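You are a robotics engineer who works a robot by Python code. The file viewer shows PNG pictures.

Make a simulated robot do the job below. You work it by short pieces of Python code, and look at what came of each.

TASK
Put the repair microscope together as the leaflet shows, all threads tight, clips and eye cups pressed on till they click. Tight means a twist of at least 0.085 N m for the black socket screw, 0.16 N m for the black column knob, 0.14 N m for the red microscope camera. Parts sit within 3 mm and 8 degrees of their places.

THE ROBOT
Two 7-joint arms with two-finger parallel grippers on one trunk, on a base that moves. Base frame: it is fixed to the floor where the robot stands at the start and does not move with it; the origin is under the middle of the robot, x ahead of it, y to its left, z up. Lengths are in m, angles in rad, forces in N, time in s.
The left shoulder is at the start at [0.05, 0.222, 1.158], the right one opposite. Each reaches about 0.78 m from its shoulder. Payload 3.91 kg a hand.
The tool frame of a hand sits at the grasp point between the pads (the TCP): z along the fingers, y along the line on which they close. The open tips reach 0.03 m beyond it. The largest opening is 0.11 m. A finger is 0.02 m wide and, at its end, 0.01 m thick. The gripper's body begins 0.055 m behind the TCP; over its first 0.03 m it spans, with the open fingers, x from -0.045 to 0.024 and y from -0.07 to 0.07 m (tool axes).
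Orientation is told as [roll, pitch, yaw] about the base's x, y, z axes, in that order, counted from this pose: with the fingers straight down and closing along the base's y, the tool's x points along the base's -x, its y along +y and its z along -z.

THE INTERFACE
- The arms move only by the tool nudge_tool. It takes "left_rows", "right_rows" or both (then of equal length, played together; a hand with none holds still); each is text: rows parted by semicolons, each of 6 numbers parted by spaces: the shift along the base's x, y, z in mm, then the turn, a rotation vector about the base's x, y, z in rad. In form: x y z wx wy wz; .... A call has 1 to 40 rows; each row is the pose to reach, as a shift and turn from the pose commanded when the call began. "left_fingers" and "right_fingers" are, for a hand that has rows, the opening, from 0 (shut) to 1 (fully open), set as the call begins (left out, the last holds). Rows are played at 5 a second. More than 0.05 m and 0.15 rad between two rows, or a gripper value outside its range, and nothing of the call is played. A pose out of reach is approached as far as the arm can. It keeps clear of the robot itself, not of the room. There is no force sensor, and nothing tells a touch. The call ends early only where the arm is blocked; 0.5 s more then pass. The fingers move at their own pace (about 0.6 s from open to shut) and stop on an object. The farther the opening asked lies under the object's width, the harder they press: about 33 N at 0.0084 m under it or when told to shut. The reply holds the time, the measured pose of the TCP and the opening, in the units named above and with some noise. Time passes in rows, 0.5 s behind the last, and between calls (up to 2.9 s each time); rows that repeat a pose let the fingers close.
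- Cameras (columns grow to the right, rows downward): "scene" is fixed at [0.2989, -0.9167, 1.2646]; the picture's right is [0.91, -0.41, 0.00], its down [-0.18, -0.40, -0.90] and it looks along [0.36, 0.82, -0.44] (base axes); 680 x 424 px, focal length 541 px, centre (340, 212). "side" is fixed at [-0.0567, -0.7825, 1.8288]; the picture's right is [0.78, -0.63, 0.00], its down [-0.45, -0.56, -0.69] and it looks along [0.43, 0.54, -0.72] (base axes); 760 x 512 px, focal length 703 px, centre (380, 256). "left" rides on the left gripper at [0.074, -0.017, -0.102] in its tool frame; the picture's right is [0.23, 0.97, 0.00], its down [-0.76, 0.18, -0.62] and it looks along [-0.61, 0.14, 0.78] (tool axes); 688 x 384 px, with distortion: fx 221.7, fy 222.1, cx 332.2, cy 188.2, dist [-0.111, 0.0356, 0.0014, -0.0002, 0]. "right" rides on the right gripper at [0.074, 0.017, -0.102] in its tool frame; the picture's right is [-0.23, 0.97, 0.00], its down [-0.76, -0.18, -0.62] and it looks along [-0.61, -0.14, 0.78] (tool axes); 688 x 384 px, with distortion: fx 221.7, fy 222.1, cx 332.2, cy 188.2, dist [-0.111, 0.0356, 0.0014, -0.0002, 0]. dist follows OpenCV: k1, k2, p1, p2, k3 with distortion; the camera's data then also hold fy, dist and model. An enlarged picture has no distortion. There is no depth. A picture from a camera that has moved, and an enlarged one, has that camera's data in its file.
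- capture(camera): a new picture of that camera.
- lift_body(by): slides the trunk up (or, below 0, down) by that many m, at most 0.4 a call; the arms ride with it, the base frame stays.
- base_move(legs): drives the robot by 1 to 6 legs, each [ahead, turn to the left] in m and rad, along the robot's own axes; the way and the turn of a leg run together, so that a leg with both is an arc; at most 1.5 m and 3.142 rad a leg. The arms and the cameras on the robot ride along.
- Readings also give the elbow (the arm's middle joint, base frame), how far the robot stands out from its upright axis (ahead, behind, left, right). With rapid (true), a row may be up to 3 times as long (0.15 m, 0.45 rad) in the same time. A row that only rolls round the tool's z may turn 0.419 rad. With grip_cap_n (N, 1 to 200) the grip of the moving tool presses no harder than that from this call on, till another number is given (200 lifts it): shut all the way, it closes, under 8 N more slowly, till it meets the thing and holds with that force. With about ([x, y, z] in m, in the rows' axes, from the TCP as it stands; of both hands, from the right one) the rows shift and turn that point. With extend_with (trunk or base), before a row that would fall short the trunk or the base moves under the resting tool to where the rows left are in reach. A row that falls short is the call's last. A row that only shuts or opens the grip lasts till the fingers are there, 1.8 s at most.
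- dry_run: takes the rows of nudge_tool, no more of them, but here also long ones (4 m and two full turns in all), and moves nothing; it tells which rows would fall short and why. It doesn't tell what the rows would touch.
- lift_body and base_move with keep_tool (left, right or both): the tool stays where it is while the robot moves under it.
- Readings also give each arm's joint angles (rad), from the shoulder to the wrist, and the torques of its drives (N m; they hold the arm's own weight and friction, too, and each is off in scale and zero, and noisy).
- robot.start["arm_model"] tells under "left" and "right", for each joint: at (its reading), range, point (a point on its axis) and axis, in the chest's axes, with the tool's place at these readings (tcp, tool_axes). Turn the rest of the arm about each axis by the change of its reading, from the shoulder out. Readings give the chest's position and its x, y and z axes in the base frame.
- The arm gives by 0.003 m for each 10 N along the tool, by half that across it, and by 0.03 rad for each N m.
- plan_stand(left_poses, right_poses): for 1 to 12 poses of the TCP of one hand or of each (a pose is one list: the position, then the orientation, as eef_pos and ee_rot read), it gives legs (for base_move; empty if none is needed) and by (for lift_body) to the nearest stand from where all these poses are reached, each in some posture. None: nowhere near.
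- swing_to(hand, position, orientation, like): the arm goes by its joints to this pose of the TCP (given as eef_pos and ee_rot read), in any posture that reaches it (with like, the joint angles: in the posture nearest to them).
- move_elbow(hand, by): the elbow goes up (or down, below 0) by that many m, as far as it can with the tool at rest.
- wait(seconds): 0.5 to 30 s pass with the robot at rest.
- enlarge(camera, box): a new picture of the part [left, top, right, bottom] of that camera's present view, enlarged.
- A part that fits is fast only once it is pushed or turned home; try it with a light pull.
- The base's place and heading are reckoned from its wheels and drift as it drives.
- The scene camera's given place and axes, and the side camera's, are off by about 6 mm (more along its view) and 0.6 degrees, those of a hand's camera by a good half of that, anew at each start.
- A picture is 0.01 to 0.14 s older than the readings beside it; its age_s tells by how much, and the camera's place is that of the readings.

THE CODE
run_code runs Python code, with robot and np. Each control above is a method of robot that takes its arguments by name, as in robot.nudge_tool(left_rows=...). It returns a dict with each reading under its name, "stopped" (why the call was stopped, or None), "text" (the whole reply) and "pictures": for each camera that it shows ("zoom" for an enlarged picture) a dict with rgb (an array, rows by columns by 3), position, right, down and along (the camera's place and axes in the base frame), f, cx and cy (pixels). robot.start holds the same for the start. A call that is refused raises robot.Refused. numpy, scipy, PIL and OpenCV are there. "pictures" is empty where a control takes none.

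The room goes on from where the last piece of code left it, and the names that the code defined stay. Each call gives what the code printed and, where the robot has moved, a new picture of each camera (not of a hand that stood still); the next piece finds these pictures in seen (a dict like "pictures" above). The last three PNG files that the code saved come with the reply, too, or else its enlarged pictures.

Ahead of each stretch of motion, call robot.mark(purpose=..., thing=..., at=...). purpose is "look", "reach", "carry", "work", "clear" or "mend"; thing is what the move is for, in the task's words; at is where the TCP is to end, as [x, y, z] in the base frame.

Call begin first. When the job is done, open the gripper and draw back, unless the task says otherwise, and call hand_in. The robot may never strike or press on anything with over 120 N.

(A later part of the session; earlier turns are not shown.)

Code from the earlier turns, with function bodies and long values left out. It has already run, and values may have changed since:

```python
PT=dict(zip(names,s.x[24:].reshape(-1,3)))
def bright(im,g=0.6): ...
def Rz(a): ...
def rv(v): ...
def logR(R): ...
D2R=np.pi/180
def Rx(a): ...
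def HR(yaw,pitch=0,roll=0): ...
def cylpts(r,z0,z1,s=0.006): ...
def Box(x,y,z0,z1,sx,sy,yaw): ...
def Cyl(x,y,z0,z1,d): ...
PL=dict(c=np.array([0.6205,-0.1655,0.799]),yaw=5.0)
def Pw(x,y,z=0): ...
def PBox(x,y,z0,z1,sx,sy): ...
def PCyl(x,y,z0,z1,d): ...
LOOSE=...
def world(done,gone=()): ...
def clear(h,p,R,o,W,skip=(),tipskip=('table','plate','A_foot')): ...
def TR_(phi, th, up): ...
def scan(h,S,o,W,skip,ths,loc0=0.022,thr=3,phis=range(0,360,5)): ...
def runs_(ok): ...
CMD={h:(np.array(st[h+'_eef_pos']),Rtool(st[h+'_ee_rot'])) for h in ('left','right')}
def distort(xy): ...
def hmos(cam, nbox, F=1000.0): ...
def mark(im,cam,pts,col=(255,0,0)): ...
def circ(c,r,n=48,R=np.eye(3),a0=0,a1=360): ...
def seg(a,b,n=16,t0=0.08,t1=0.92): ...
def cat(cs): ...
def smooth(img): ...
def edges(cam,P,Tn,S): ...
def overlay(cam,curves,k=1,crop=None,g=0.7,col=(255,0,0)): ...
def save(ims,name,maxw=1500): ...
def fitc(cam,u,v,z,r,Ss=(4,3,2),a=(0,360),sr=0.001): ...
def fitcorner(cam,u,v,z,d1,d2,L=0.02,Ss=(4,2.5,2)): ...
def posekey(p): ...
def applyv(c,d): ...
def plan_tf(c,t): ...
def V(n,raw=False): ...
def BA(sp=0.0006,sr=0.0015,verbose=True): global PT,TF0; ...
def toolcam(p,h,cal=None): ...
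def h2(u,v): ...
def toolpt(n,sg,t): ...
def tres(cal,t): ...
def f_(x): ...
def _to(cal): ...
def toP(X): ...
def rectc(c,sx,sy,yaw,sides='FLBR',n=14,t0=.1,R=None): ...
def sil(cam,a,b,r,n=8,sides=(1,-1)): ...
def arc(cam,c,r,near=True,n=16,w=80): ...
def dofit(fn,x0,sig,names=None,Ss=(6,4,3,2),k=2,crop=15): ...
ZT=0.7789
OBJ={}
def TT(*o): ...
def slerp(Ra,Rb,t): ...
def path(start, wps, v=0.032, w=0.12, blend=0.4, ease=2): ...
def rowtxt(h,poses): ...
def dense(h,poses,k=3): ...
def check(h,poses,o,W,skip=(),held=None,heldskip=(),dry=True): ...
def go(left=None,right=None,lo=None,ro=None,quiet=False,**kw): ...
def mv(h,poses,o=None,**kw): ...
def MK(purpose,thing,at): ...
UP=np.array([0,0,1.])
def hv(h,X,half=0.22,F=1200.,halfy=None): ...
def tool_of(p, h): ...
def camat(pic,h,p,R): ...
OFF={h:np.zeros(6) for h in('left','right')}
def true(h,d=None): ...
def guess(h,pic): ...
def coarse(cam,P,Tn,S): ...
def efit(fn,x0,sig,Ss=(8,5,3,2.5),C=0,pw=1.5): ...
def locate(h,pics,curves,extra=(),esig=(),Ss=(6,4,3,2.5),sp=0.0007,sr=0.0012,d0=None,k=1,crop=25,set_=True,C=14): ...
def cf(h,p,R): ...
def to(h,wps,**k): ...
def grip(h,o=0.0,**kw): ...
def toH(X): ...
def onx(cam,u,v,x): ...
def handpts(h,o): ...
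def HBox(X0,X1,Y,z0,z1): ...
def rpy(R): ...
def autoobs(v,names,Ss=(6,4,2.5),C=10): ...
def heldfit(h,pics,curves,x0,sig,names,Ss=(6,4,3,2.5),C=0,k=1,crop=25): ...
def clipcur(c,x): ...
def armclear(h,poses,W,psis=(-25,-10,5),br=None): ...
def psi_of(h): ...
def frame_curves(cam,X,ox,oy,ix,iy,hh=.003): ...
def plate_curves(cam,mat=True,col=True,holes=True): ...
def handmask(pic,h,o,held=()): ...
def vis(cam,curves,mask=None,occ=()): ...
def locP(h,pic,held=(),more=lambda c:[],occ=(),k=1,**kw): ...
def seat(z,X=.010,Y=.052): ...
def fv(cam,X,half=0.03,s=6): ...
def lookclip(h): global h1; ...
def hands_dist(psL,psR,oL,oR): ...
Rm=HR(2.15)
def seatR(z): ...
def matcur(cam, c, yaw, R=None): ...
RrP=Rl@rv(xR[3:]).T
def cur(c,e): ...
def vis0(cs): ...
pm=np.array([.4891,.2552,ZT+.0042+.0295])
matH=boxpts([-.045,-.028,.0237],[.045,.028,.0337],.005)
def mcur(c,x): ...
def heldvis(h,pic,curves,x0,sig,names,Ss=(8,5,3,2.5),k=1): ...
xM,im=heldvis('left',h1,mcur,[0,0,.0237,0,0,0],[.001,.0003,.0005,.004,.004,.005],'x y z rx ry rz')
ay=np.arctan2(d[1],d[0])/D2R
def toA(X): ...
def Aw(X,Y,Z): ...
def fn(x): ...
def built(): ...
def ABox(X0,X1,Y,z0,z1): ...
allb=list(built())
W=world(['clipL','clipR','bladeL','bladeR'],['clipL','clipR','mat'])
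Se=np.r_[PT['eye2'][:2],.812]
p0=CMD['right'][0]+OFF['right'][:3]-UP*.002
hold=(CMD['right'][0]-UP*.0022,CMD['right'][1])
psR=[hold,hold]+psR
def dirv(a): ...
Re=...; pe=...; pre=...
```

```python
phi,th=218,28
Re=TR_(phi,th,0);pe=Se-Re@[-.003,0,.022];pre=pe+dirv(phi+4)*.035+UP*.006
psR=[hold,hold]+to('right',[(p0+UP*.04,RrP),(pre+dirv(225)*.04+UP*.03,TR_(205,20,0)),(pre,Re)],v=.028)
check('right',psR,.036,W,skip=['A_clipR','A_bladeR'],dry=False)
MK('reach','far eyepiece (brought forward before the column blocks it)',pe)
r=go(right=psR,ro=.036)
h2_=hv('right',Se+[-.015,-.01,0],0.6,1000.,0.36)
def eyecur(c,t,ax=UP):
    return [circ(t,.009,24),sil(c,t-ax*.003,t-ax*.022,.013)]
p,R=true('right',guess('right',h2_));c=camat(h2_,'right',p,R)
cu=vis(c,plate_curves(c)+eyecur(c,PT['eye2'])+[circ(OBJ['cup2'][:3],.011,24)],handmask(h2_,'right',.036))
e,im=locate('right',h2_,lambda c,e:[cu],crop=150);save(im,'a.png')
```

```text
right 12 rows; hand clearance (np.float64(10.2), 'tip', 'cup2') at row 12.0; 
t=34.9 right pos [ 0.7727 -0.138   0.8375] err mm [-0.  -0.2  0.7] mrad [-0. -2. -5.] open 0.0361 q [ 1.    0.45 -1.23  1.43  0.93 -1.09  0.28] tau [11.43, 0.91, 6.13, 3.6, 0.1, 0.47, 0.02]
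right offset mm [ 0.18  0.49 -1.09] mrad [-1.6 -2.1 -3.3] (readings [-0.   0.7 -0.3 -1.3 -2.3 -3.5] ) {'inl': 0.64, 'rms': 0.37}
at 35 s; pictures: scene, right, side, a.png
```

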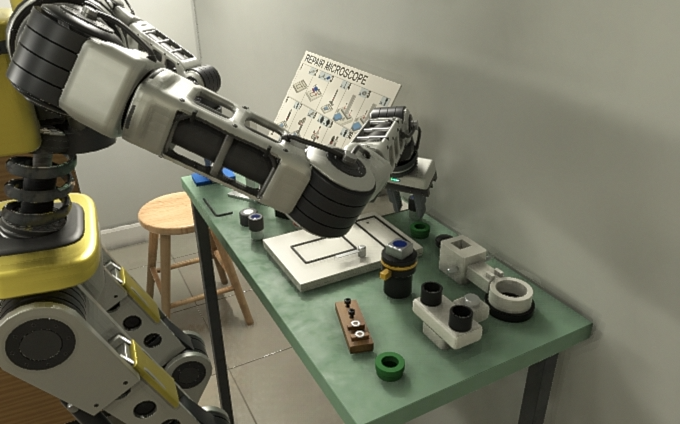

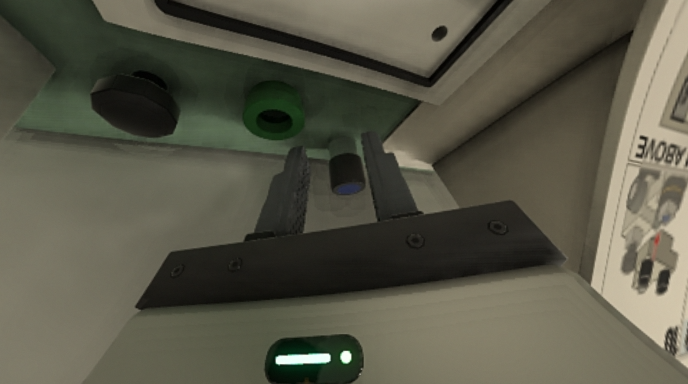

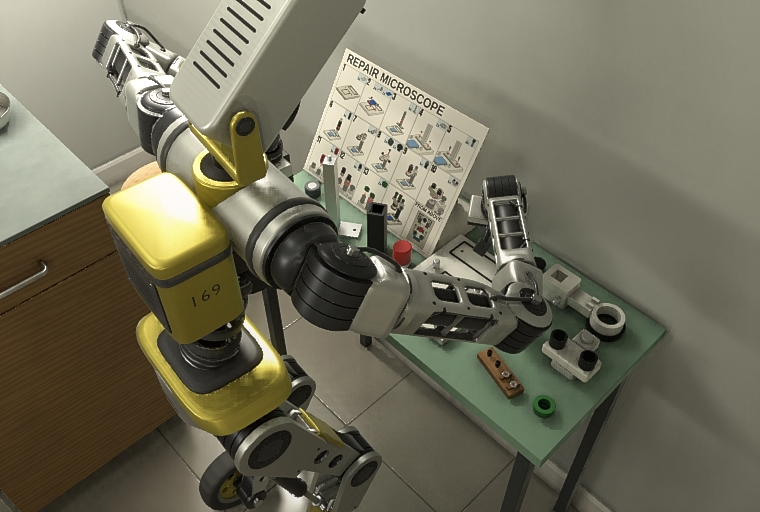

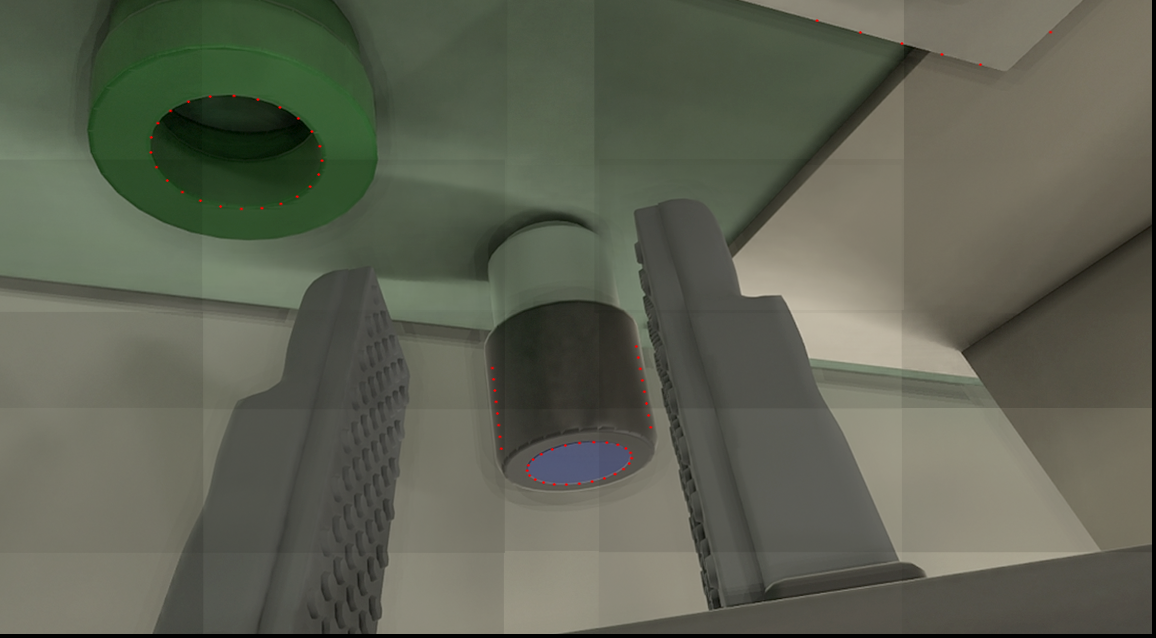

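```python
mv('right',to('right',[(pe,Re)],v=.015));grip('right')
W=world(['clipL','clipR','bladeL','bladeR'],['clipL','clipR','mat','eye2'])
eyeH=(np.r_[PT['eye2'][:2],0]+cylpts(.014,ZT,.8232,.005)-pe)@Re
park=np.array([.606,-.392]);Rk=TR_(190,28,0);pk=np.r_[park,.812]-Rk@[-.003,0,.022]
psR=to('right',[(pe+dirv(222)*.012+UP*.022,Re),(pe+dirv(222)*.06+UP*.05,Re),(np.array([.63,-.25,.93]),TR_(205,28,0)),(pk+[-.01,.01,.09],Rk),(pk+UP*.03,Rk),(pk+UP*.0003,Rk)],v=.03)
check('right',psR,.027,W,held=eyeH,heldskip=['table']);armclear('right',psR,W)
OFF['left']=np.array([.0007,-.0008,0,.003,.001,0])
mtop=np.array([.0012,0,.0238]);Rl=HR(PL['yaw'])@rv([0,0,-.0035])
def seatM(z): return (Pw(-.035,0,z+.010)-Rl@mtop,Rl)
psL=to('left',[(pm+[0,0,.16],Rm),(np.array([.485,.19,1.045]),Rm),(np.array([.52,.04,1.045]),Rl),(np.array([.575,-.13,.97]),Rl),(seatM(.06)[0],Rl),seatM(.008)],v=.034)
psL=[CMD['left']]*4+psL
check('left',psL,.056,W,held=matH,heldskip=['table']);armclear('left',psL,W)
hands_dist(psL,psR,.056,.027)
```

```text
t=36.3 right pos [ 0.7988 -0.1135  0.8322] err mm [-0.   0.4  1.1] mrad [-2. -5. -0.] open 0.0361 q [ 1.04  0.32 -1.23  1.23  0.96 -1.06  0.2 ] tau [12.31, -0.08, 5.59, 3.56, -0.02, 0.47, 0.12]
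t=36.9 right pos [ 0.7987 -0.1136  0.832 ] err mm [-0.1  0.3  0.9] mrad [ 2.  0. -2.] open 0.0265 q [ 1.04  0.32 -1.23  1.23  0.96 -1.06  0.19] tau [12.59, 0.49, 5.69, 3.87, -0.02, 0.51, 0.14]
right 18 rows; hand clearance (np.float64(11.8), 'body', 'leaf') at row 1.0; held (np.float64(9.1), 'zoom', 12.0); every row is in reach
arm {-25: ((51, 'leaf', 0), (0.15, 4, 12)), -10: ((51, 'leaf', 0), (0.15, 4, 12)), 5: ((51, 'leaf', 0), (0.15, 3, 15))}
left 29 rows; hand clearance (np.float64(8.7), 'tip', 'A_bladeL') at row 29.0; held (np.float64(8.0), 'plate', 29.0); every row is in reach
arm {-25: ((-47, 'column', 27), (-1, 0, 10)), -10: ((-32, 'column', 28), (0.05, 4, 11)), 5: ((9, 'column', 28), (0.05, 4, 11))}
hand to hand mm 112 row 29
at 37 s; pictures: scene, right, side
```

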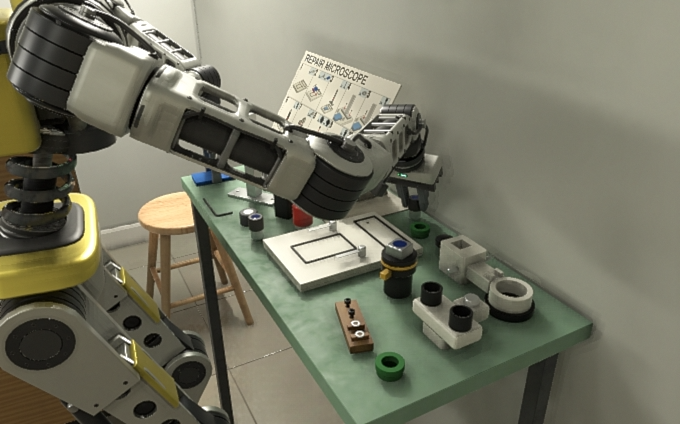

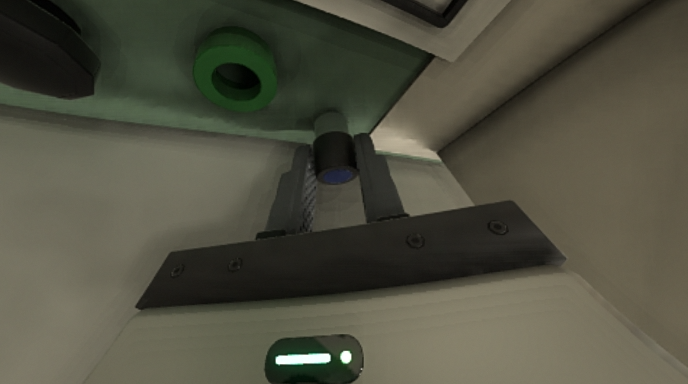

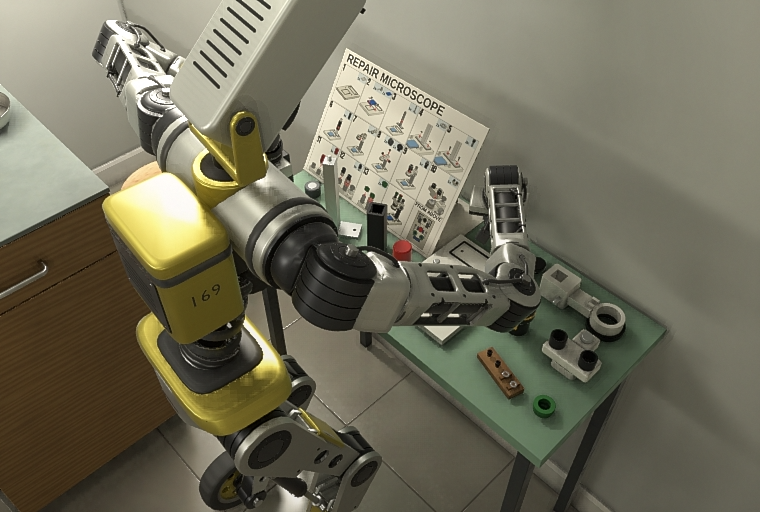

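```python
psR=to('right',[(pe+dirv(222)*.012+UP*.022,Re),(pe+dirv(222)*.06+UP*.05,Re),(np.array([.62,-.25,.945]),TR_(205,28,0)),(pk+[-.012,.005,.10],Rk),(pk+UP*.03,Rk),(pk+UP*.0005,Rk)],v=.03)
check('right',psR,.027,W,held=eyeH,heldskip=['table'],dry=False)
psL=to('left',[(pm+[0,0,.16],Rm),(np.array([.49,.19,1.045]),Rm),(np.array([.53,.04,1.045]),Rl),(np.array([.58,-.14,.97]),Rl)],v=.034)
check('left',psL,.056,W,held=matH,heldskip=['table'],dry=False);armclear('left',psL,W);hands_dist(psL,psR,.056,.027)
MK('carry','blue mat',seatM(0)[0])
r=go(left=psL,right=psR);print(r['left_elbow'],psi_of('left'),r['right_elbow'],psi_of('right'),r['chest position'])
h2_=hv('right',np.r_[park,.80],0.6,900.,0.4);save(bright(h2_['rgb']),'a.png')
```

```text
right 19 rows; hand clearance (np.float64(11.8), 'body', 'leaf') at row 1.0; held (np.float64(19.5), 'head', 18.0); 
left 21 rows; hand clearance (np.float64(35.6), 'finger', 'table') at row 0.3; held (np.float64(26.3), 'kB', 1.3); 
arm {-25: ((22, 'column', 20), (-1, 0, 6)), -10: ((74, 'column', 20), (0.07, 4, 6)), 5: ((96, 'column', 0), (0.07, 1, 1))}
hand to hand mm 167 row 21
t=41.5 left pos [ 0.5805 -0.1408  0.9697] err mm [ 1.2 -1.6 -0.3] mrad [ 4.  2. -2.] open 0.0552 q [ 1.74  0.04 -1.73  1.65 -1.42  1.41 -1.48] tau [11.93, 1.05, 6.37, -0.71, -0.02, -0.07, 0.09]
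t=41.5 right pos [ 0.5939 -0.3942  0.8313] err mm [ 0.9  0.5 -0.3] mrad [ 3. -1.  2.] open 0.0265 q [ 0.62  1.45 -1.19  2.18  0.75 -0.81  0.84] tau [4.75, 6.96, 5.63, 2.7, -0.07, 0.32, 0.05]
[0.5632, 0.144, 1.2033] 12 [0.3122, -0.5872, 1.1163] -3 [0.2187, -0.0743, 1.158]
at 42 s; pictures: scene, right, left, side, a.png
```

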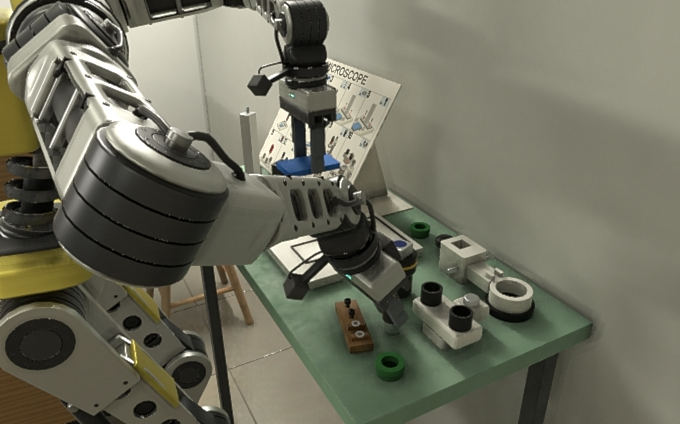

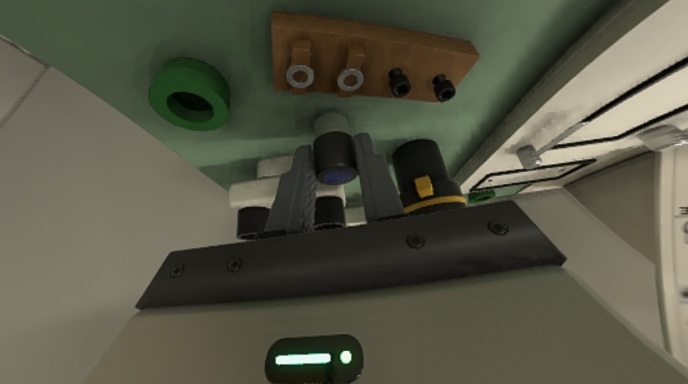

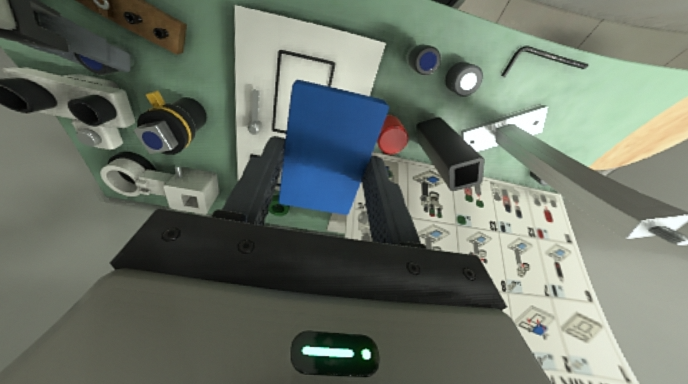

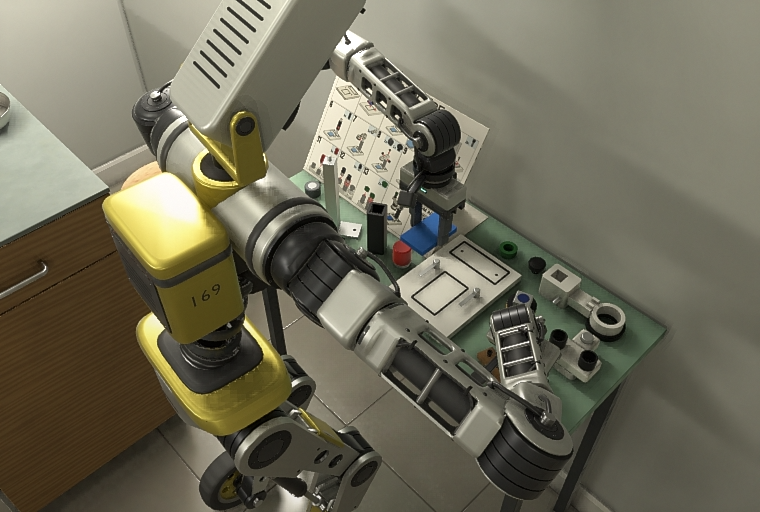

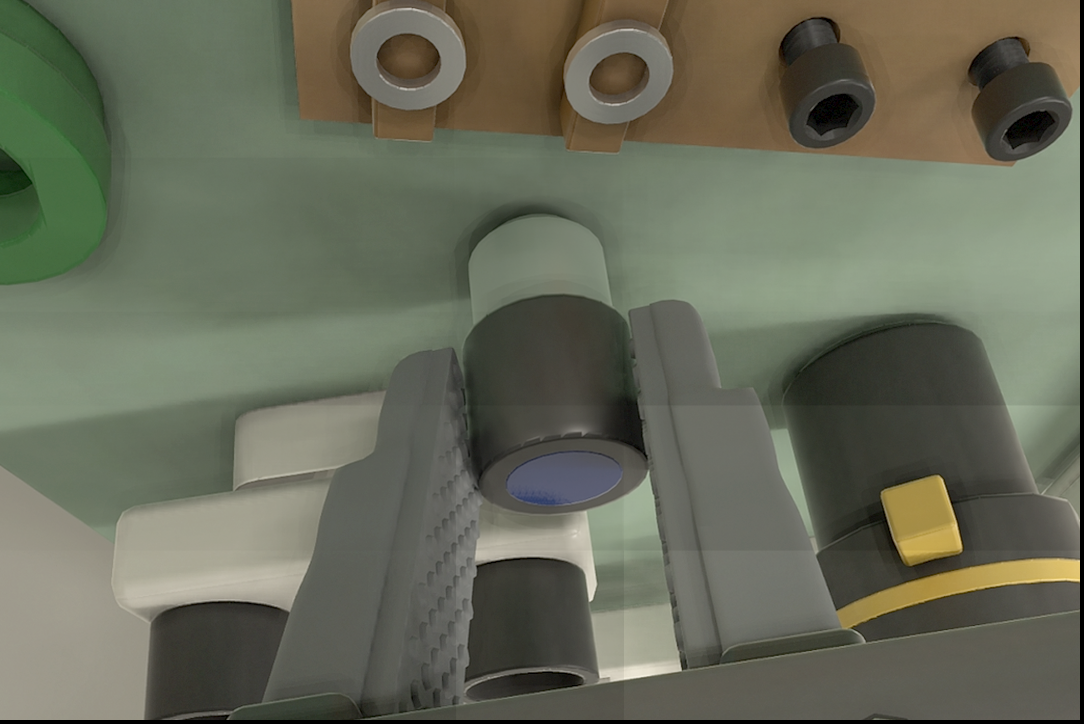

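```python
h2_=hv('right',[.555,-.375,.80],0.62,1100.,0.25)
def cur(c,e):
    o=[]
    for n in('W1','W2'):
        o+=[circ(PT[n],.006,24),circ(PT[n],e[0],16),arc(c,PT[n]-UP*e[1],.006,True,10,50)]
    for n in('S1','S2'):
        t=OBJ[n][:3];o+=[sil(c,t-UP*.001,t-UP*.006,.00485,5),arc(c,t-UP*.0003,.0046,False,8,60)]
    return o
e,im=locate('right',h2_,cur,[.0032,.0016],[.0003,.0005],crop=80);save(im,'a.png')
for uv in ():pass
DONE=['mat','clipL','clipR','bladeL','bladeR','foot','column','stud'];GONE=['mat','clipL','clipR','foot','column','eye2']
LOOSE['eye2p']=Cyl(*park,ZT,.8232,.0275)
W=world(DONE,GONE)
def vloc(th,up,dz,dx=0.0):
    # tool-frame place of a point dz above the finger's lowest corner, dx further from the wrist
    R=TR_(180,th,up);corner=np.array([(-1 if up else 1)*.0097,0,.0295])
    return corner+R.T@np.array([dx,0,dz])
for side in (1,-1):
  S=Pw(.08,.045*side,.013)
  for up in (1,0):
    out=[]
    for th in (20,25,30,35,40,45,50):
        ok=[]
        for phi in range(120,400,5):
            R=TR_(phi,th,up);p=S-R@vloc(th,up,.004,.001*(45-th)/10)
            if clear('right',p,R,0.015,W)[0]>3.5: ok.append(phi)
        out.append((th,runs_(ok)))
    print(side,'up' if up else 'down',out)
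```

```text
right offset mm [-0.13  0.47 -0.68] mrad [ 0.6 -0.4  3.4] (readings [ 0.3  0.4  0.2  0.3 -0.4  3.2] ) {'inl': 0.82, 'rms': 0.5} [0.0033 0.0015]
1 up [(20, []), (25, []), (30, []), (35, []), (40, [(170, 175)]), (45, [(170, 195)]), (50, [(170, 205)])]
1 down [(20, []), (25, []), (30, [(170, 180)]), (35, [(165, 190)]), (40, [(170, 200)]), (45, [(170, 205)]), (50, [(170, 205)])]
-1 up [(20, [(210, 255)]), (25, [(200, 255)]), (30, [(185, 300)]), (35, [(180, 220), (235, 255), (265, 320)]), (40, [(170, 200), (210, 215), (275, 275), (290, 315)]), (45, [(165, 195), (295, 310)]), (50, [(165, 195), (295, 305)])]
-1 down [(20, [(210, 340)]), (25, [(200, 345)]), (30, [(185, 330)]), (35, [(180, 230), (275, 320)]), (40, [(170, 200), (210, 230), (275, 275), (290, 315)]), (45, [(165, 195), (225, 230), (295, 310)]), (50, [(165, 195)])]
at 42 s; pictures: a.png
```

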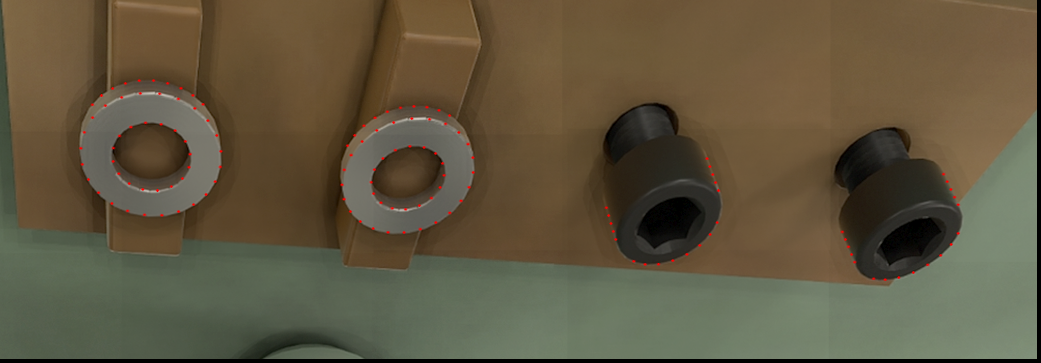

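```python
THW=38
Rw=TR_(178,THW,0);locW=vloc(THW,0,.0024,.0006);print(locW)
def pw_(S,R=None): R=Rw if R is None else R;return np.asarray(S)-R@locW
W1c=PT['W1']-UP*.0008;W2c=PT['W2']-UP*.0008
W=world(['clipL','clipR','bladeL','bladeR'],['clipL','clipR','mat','eye2'])
psR=[CMD['right']]*2+to('right',[(pk+dirv(190)*.02+UP*.02,Rk),(pw_(W1c)+UP*.02,Rw)],v=.02)
check('right',psR,.036,W);armclear('right',psR,W)
psL=to('left',[(seatM(.06)[0],Rl),seatM(.008)],v=.03);check('left',psL,.056,W,held=matH,dry=False);hands_dist(psL,psR,.056,.036)
r=go(left=psL,right=psR,ro=.036);print(r['left_elbow'],psi_of('left'))
h1=hv('left',Pw(-.03,0,.005),0.6,900.,0.55)
im=locP('left',h1,[matH],occ=[W['A_clipL'],W['A_clipR'],W['A_bladeL'],W['A_bladeR']])
xM,im2=heldvis('left',h1,mcur,xM,[.001,.0003,.0005,.004,.004,.005],'x y z rx ry rz');save(im+im2,'a.png')
p,R=true('left');print('mat bottom',toP(p+R@(xM[:3]+[0,0,.01]))*1000,logR(R@rv(xM[3:])@HR(PL['yaw']).T)*1000)
```

```text
[0.0077 0.     0.028 ]
right 8 rows; hand clearance (np.float64(3.8), 'tip', 'eye2p') at row 3.3; every row is in reach
arm {-25: ((147, 'eye2p', 0), (0.1, 4, 7)), -10: ((147, 'eye2p', 0), (0.06, 1, 7)), 5: ((147, 'eye2p', 0), (0.06, 3, 3))}
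left 7 rows; hand clearance (np.float64(8.7), 'tip', 'A_bladeL') at row 7.0; held (np.float64(8.0), 'plate', 7.0); 
hand to hand mm 120 row 5
t=43.4 left pos [ 0.5921 -0.1715  0.8388] err mm [0.9 0.1 0.1] mrad [ 4.  2. -2.] open 0.0552 q [ 1.49 -0.11 -1.92  1.4  -1.6   1.23 -1.52] tau [12.42, -1.84, 6.1, 0.3, 0.1, 0.14, 0.06]
t=43.4 right pos [ 0.5395 -0.4044  0.8471] err mm [1.3 1.6 0.1] mrad [-2.  2.  2.] open 0.0364 q [ 0.48  1.62 -1.31  2.42  0.11 -0.83  1.54] tau [2.21, 6.92, 4.3, 3.2, -0.22, -0.06, 0.07]
[0.5589, 0.0975, 1.1259] 27
left offset mm [ 0.61  0.12 -0.18] mrad [ 4.3  2.4 -3.8] (readings [ 1.1  0.6  0.5  4.7  2.3 -3.8] ) {'inl': 0.63, 'rms': 0.29} 
{'inl': 0.98, 'rms': 0.17} x=0.0012 y=-0.0001 z=0.0239 rx=0.0001 ry=-0.0010 rz=0.0028
mat bottom [-35.0167   0.8735   7.7391] [ 1.2948  0.3696 -3.1099]
at 43 s; pictures: scene, right, left, side, a.png
```

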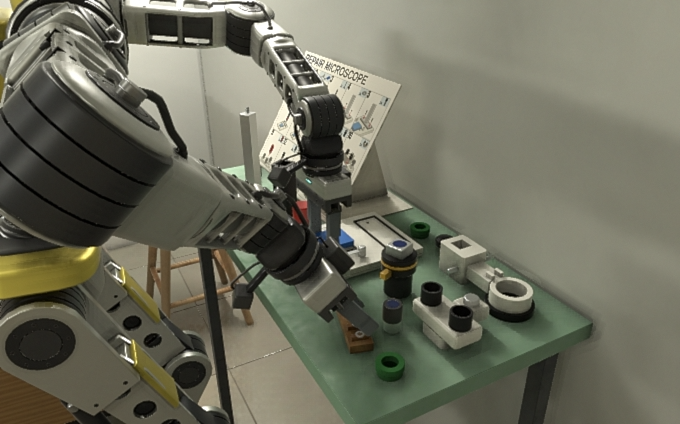

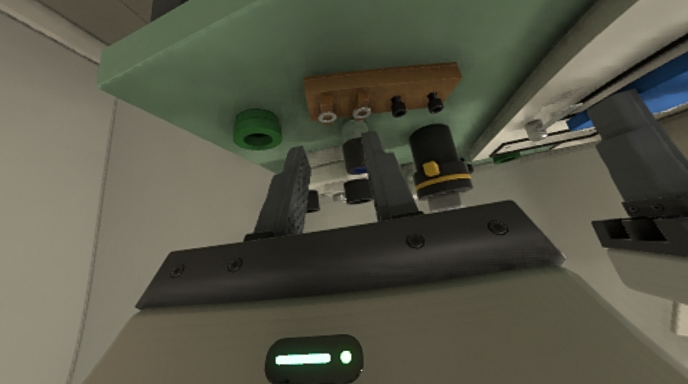

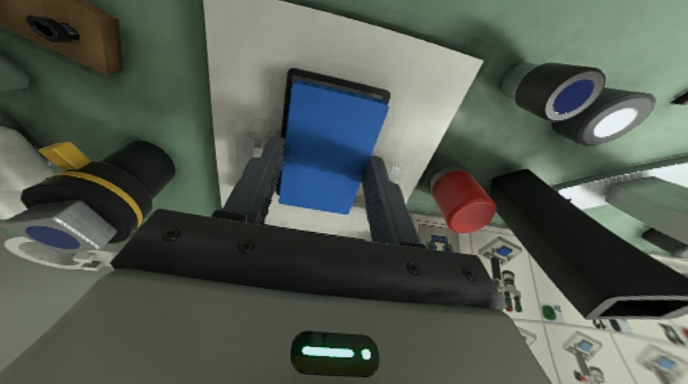

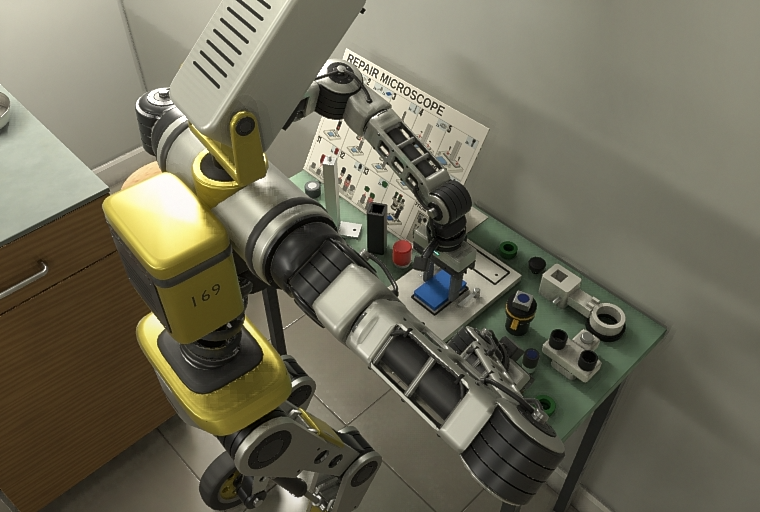

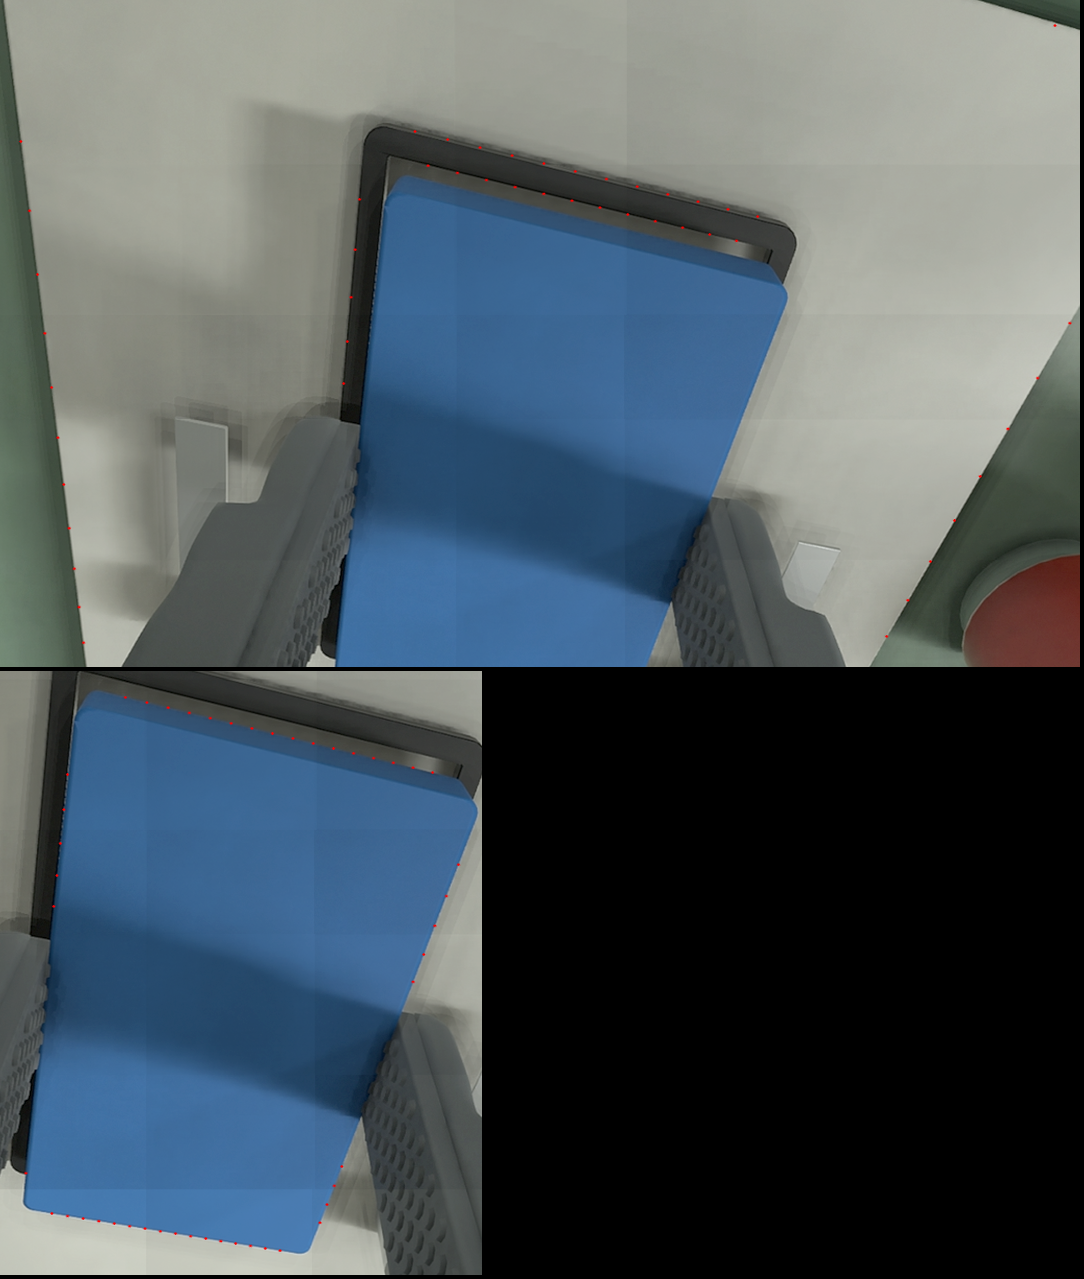

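```python
mtop=xM[:3].copy();Rl=HR(PL['yaw'])@rv(xM[3:]).T
mv('left',[cf('left',*seatM(z)) for z in(.006,.004,.001,-.0007)])
h1=hv('left',Pw(-.03,0,.005),0.6,900.,0.55)
im=locP('left',h1,[matH],occ=[W['A_clipL'],W['A_clipR'],W['A_bladeL'],W['A_bladeR']])
xM,im2=heldvis('left',h1,mcur,xM,[.001,.0003,.0005,.004,.004,.005],'x y z rx ry rz');save(im,'a.png')
p,R=true('left');print('mat bottom',toP(p+R@(xM[:3]+[0,0,.01]))*1000,logR(R@rv(xM[3:])@HR(PL['yaw']).T)*1000)
```

```text
t=44.4 left pos [ 0.5938 -0.1737  0.8354] err mm [ 2.5 -1.3  5.2] mrad [ 2. -1.  2.] open 0.0552 q [ 1.48 -0.12 -1.92  1.39 -1.61  1.22 -1.52] tau [8.89, -2.53, 3.5, -0.7, -0.19, -0.62, 0.03]
left offset mm [ 0.52 -0.52  4.04] mrad [ 1.6 -0.2  0.7] (readings [ 0.9 -0.9  4.7  1.5 -0.5  0.4] ) {'inl': 0.71, 'rms': 0.28} 
{'inl': 1.0, 'rms': 0.07} x=0.0012 y=-0.0001 z=0.0239 rx=0.0003 ry=-0.0017 rz=0.0028
mat bottom [-35.0727  -0.7005   3.5312] [-2.8547 -3.3146  4.5197]
at 44 s; pictures: scene, left, side, a.png
```

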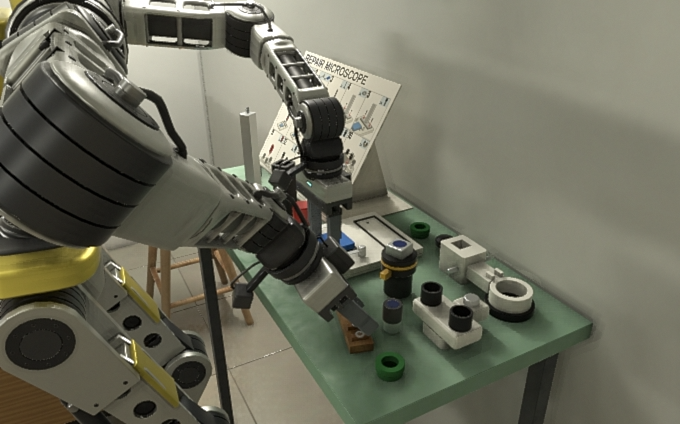

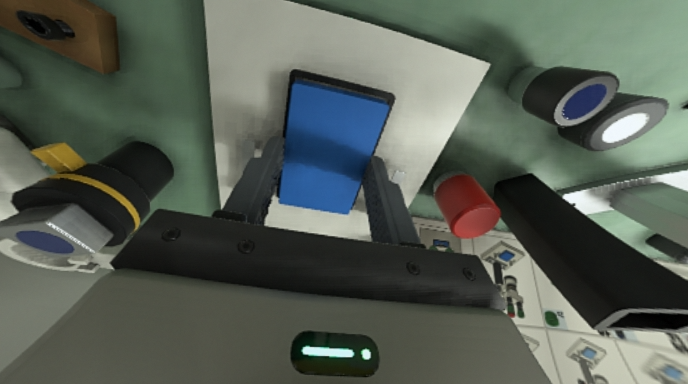

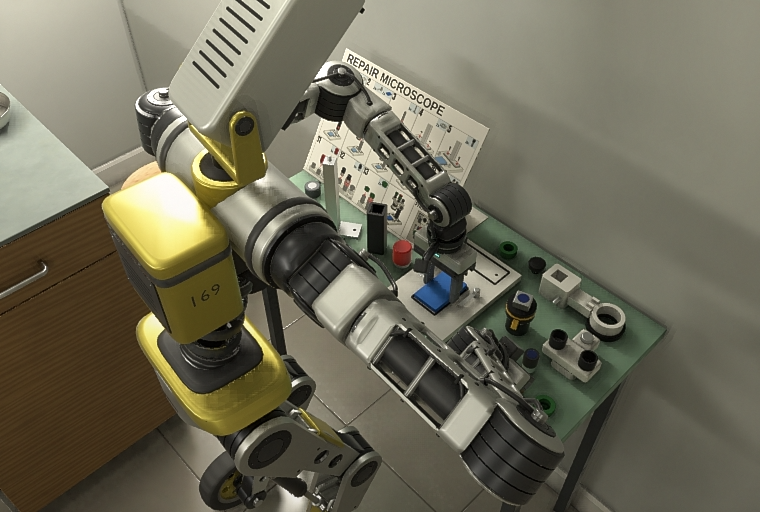

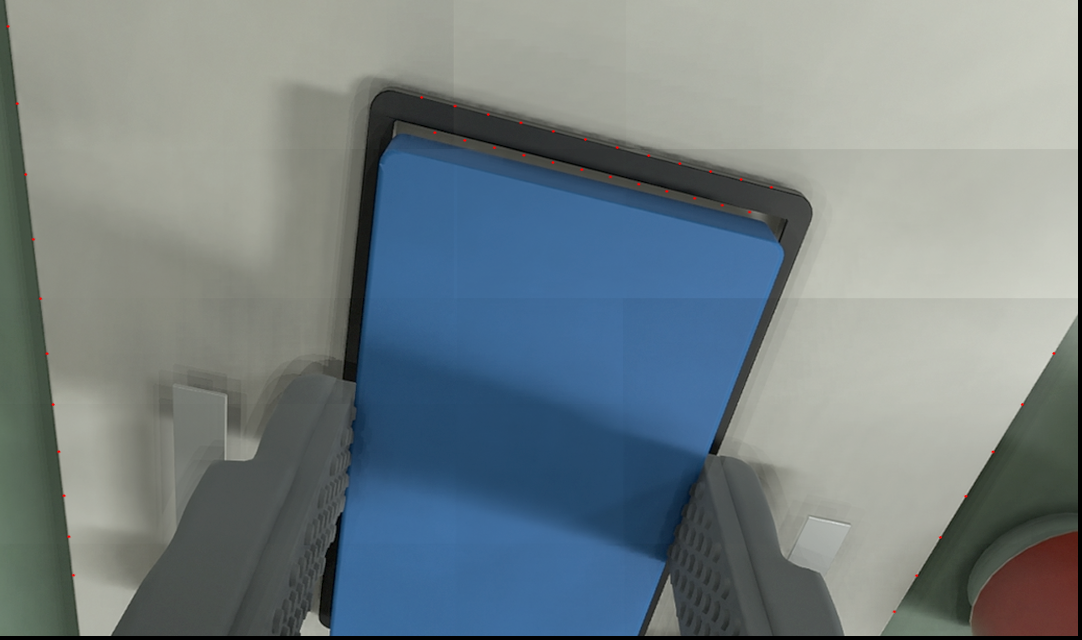

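```python
f1=fv('side',Pw(-.04,0,.005),0.07);f2=fv('scene',Pw(-.035,0,.005),0.07)
d0=OFF['left']+[.0008,0,0,0,0,0]
p,R=true('left',d0);c=camat(h1,'left',p,R);cu=vis(c,plate_curves(c),handmask(h1,'left',.055,[matH]),[W['A_clipL'],W['A_clipR'],W['A_bladeL'],W['A_bladeR']])
cu2=cat([cu,rectc(Pw(-.035,0,.003),.0914,.0574,PL['yaw'],'F',12)])
e,im=locate('left',h1,lambda c,e:[cu2],d0=d0,C=0,Ss=(4,3,2))
p,R=true('left');mt=p+R@xM[:3];print('mat bottom',toP(p+R@(xM[:3]+[0,0,.01]))*1000)
Rm_=R@rv(xM[3:])@np.diag([-1.,1,-1])
save([overlay(f1,matcur(f1,mt,0,Rm_)+frame_curves(f1,-.035,.098,.064,.0914,.0574),2,30)],'b.png');save(im,'a.png')
```

```text
left offset mm [ 0.85 -0.48  4.  ] mrad [ 1.5 -0.1  1. ] (readings [ 1.3 -0.5  4.   1.6 -0.2  0.7] ) {'inl': 0.77, 'rms': 0.2} 
mat bottom [-34.756   -0.694    3.4935]
at 44 s; pictures: b.png, a.png
```

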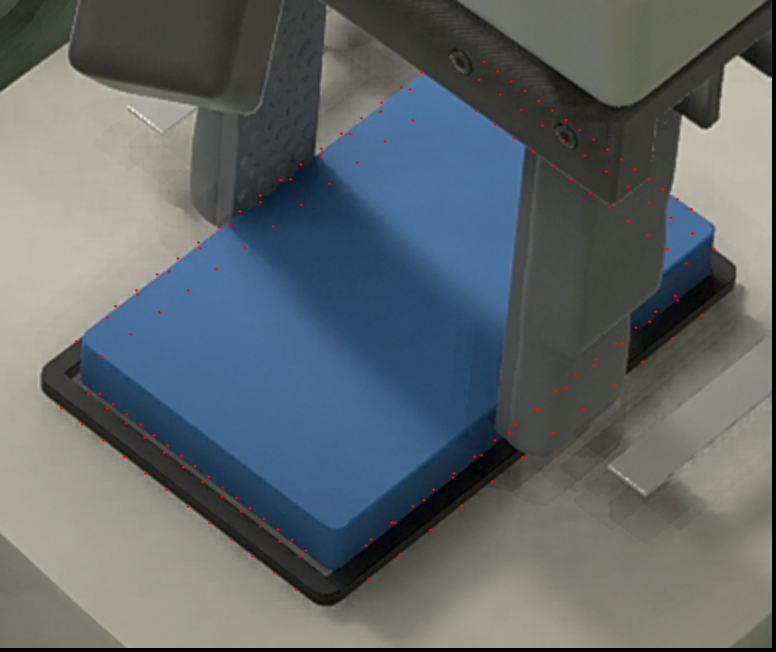

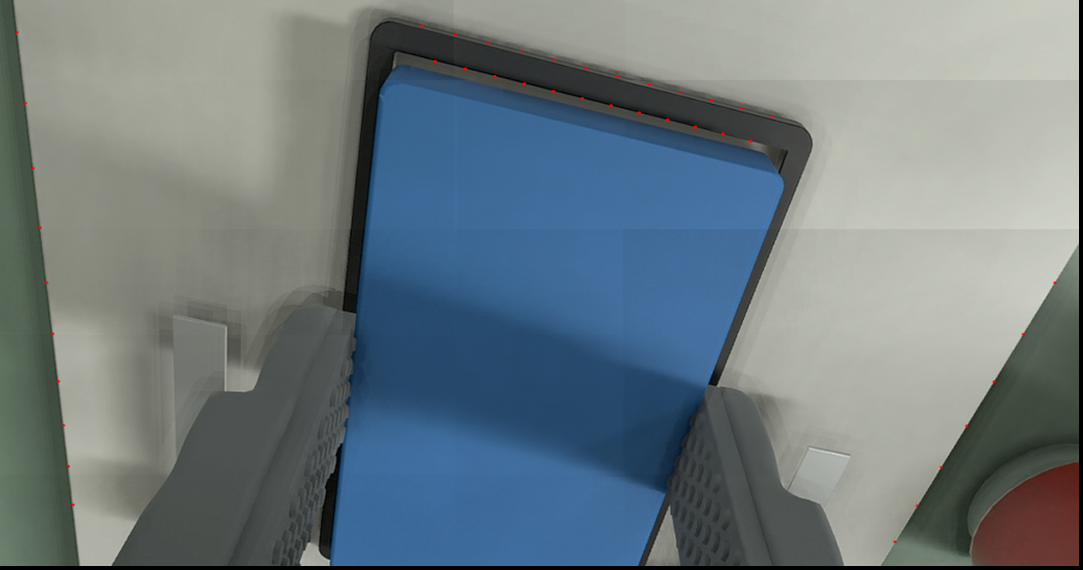

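```python
p0,Rk=CMD['left'];Ep=Rz(PL['yaw']*D2R)
MK('mend','blue mat',seatM(0)[0])
Rk2=Rz(-.003)@Rk
mv('left',[(p0+Ep@d_,Rk2) for d_ in np.array([[0,0,.003],[-.0002,.0005,.003],[-.0003,.0009,.0028],[-.0003,.0009,.0015],[-.0003,.0008,0]])])
h1=hv('left',Pw(-.03,0,.005),0.6,900.,0.55)
def plate_curves(cam,mat=True,col=True,holes=True):
    o=[];cp_=toP(cam['position'])
    if mat: o+=frame_curves(cam,-.035,.098,.064,.0914,.0574)
    if col: o+=frame_curves(cam,.0801,.0479,.122,.0412,.1153)
    if holes: o+=[circ(Pw(.08,s_*.045),.0033,16) for s_ in(1,-1)]
    for s_,ax,sg,d in (('F',0,-1,.115),('B',0,1,.115),('L',1,1,.08),('R',1,-1,.08)):
        if (cp_[ax]-sg*d)*sg<0: o.append(rectc(Pw(0,0,0),.23,.16,PL['yaw'],s_,24,.03))
    return o
im=locP('left',h1,[matH],occ=[W['A_clipL'],W['A_clipR'],W['A_bladeL'],W['A_bladeR']])
p,R=true('left');print('mat bottom',toP(p+R@(xM[:3]+[0,0,.01]))*1000,logR(R@rv(xM[3:])@HR(PL['yaw']).T)*1000);save(im,'a.png')
```

```text
t=45.5 left pos [ 0.5936 -0.1736  0.8353] err mm [ 2.7 -1.9  5.1] mrad [ 2. -1.  3.] open 0.0552 q [ 1.48 -0.12 -1.92  1.39 -1.61  1.22 -1.52] tau [9.46, -2.0, 3.76, -0.59, -0.2, -0.23, 0.09]
left offset mm [ 0.73 -1.2   3.92] mrad [ 1.9 -0.1  2.1] (readings [ 1.1 -1.6  4.6  1.9 -0.4  1.8] ) {'inl': 0.71, 'rms': 0.33} 
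mat bottom [-35.2306  -0.5849   3.4094] [-2.5153 -3.2083  2.9601]
at 46 s; pictures: scene, side, a.png
```

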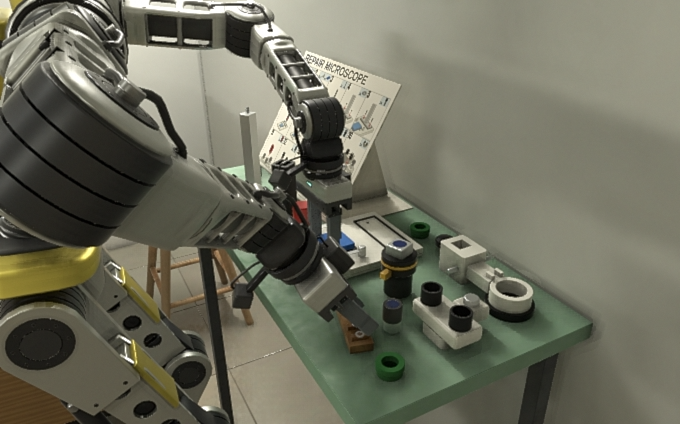

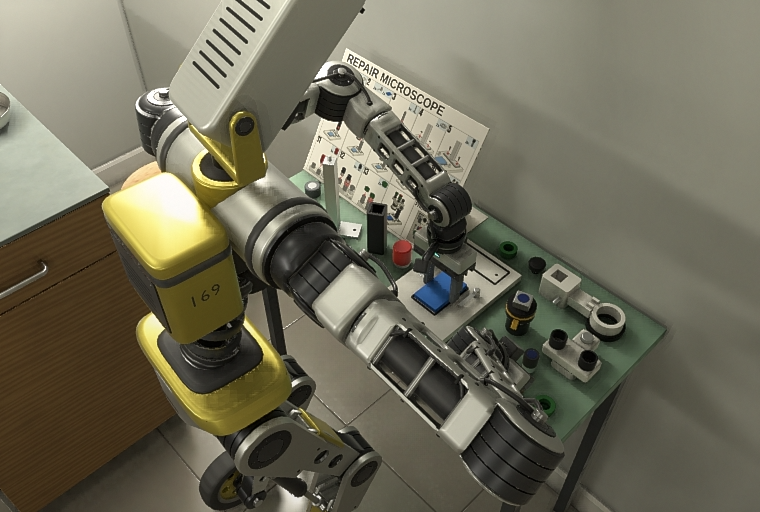

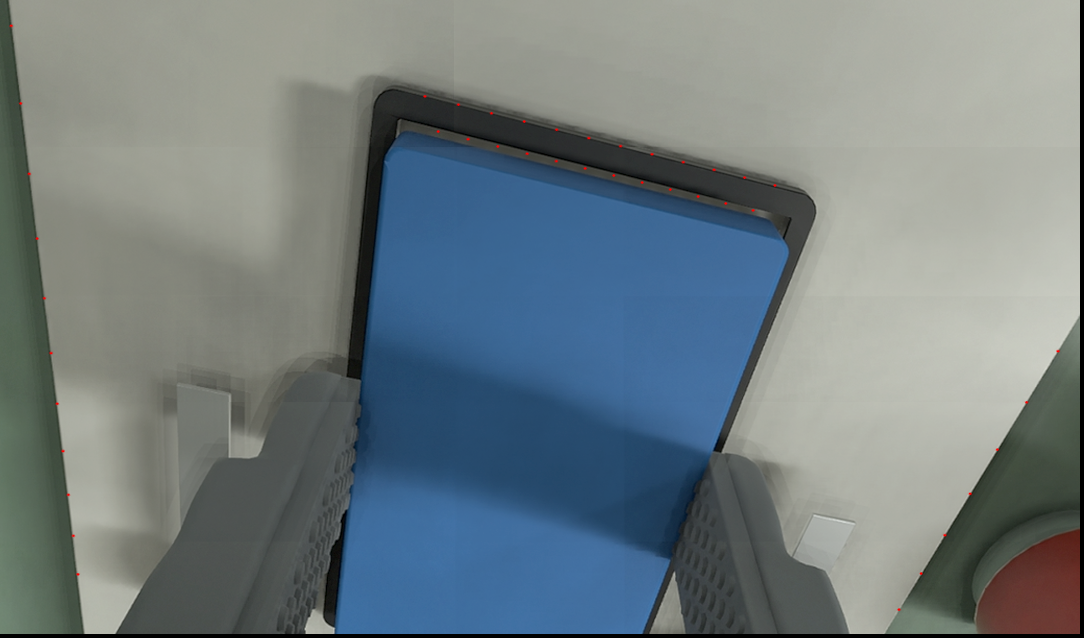

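```python
p0,Rk=CMD['left']
mv('left',[(p0+UP*.0052,Rk)])
def lookmat():
    global h1
    h1=hv('left',Pw(-.03,0,.005),0.65,900.,0.62)
    p,R=true('left',guess('left',h1));c=camat(h1,'left',p,R)
    cs=[rectc(Pw(-.035,0,.003),.0914,.0574,PL['yaw'],'F',24),rectc(Pw(-.035,0,0),.098,.064,PL['yaw'],'F',12),rectc(Pw(-.035,0,0.003),.098,.064,PL['yaw'],'LR',20),rectc(Pw(0,0,0),.23,.16,PL['yaw'],'LR',30,.02),rectc(Pw(0,0,0),.23,.16,PL['yaw'],'F',20)]
    cu=vis(c,cs,handmask(h1,'left',.055,[matH]),[W['A_clipL'],W['A_clipR'],W['A_bladeL'],W['A_bladeR']])
    e,im=locate('left',h1,lambda c,e:[cu])
    p,R=true('left');print('mat bottom',toP(p+R@(xM[:3]+[0,0,.01]))*1000,logR(R@rv(xM[3:])@HR(PL['yaw']).T)*1000);save(im,'a.png')
lookmat()
```

```text
t=46.1 left pos [ 0.5917 -0.1719  0.8366] err mm [ 0.8 -0.2  1.2] mrad [5. 1. 7.] open 0.0552 q [ 1.48 -0.12 -1.92  1.39 -1.6   1.22 -1.52] tau [12.52, -2.47, 5.9, -0.07, 0.08, 0.18, 0.1]
left offset mm [ 1.48 -0.24 -0.52] mrad [4.5 2.8 5.2] (readings [ 0.9 -0.5  0.9  5.   2.8  5.2] ) {'inl': 0.74, 'rms': 0.36} 
mat bottom [-34.4895   0.3959   4.1686] [ 0.0775 -0.308   6.0778]
at 46 s; pictures: scene, side, a.png
```

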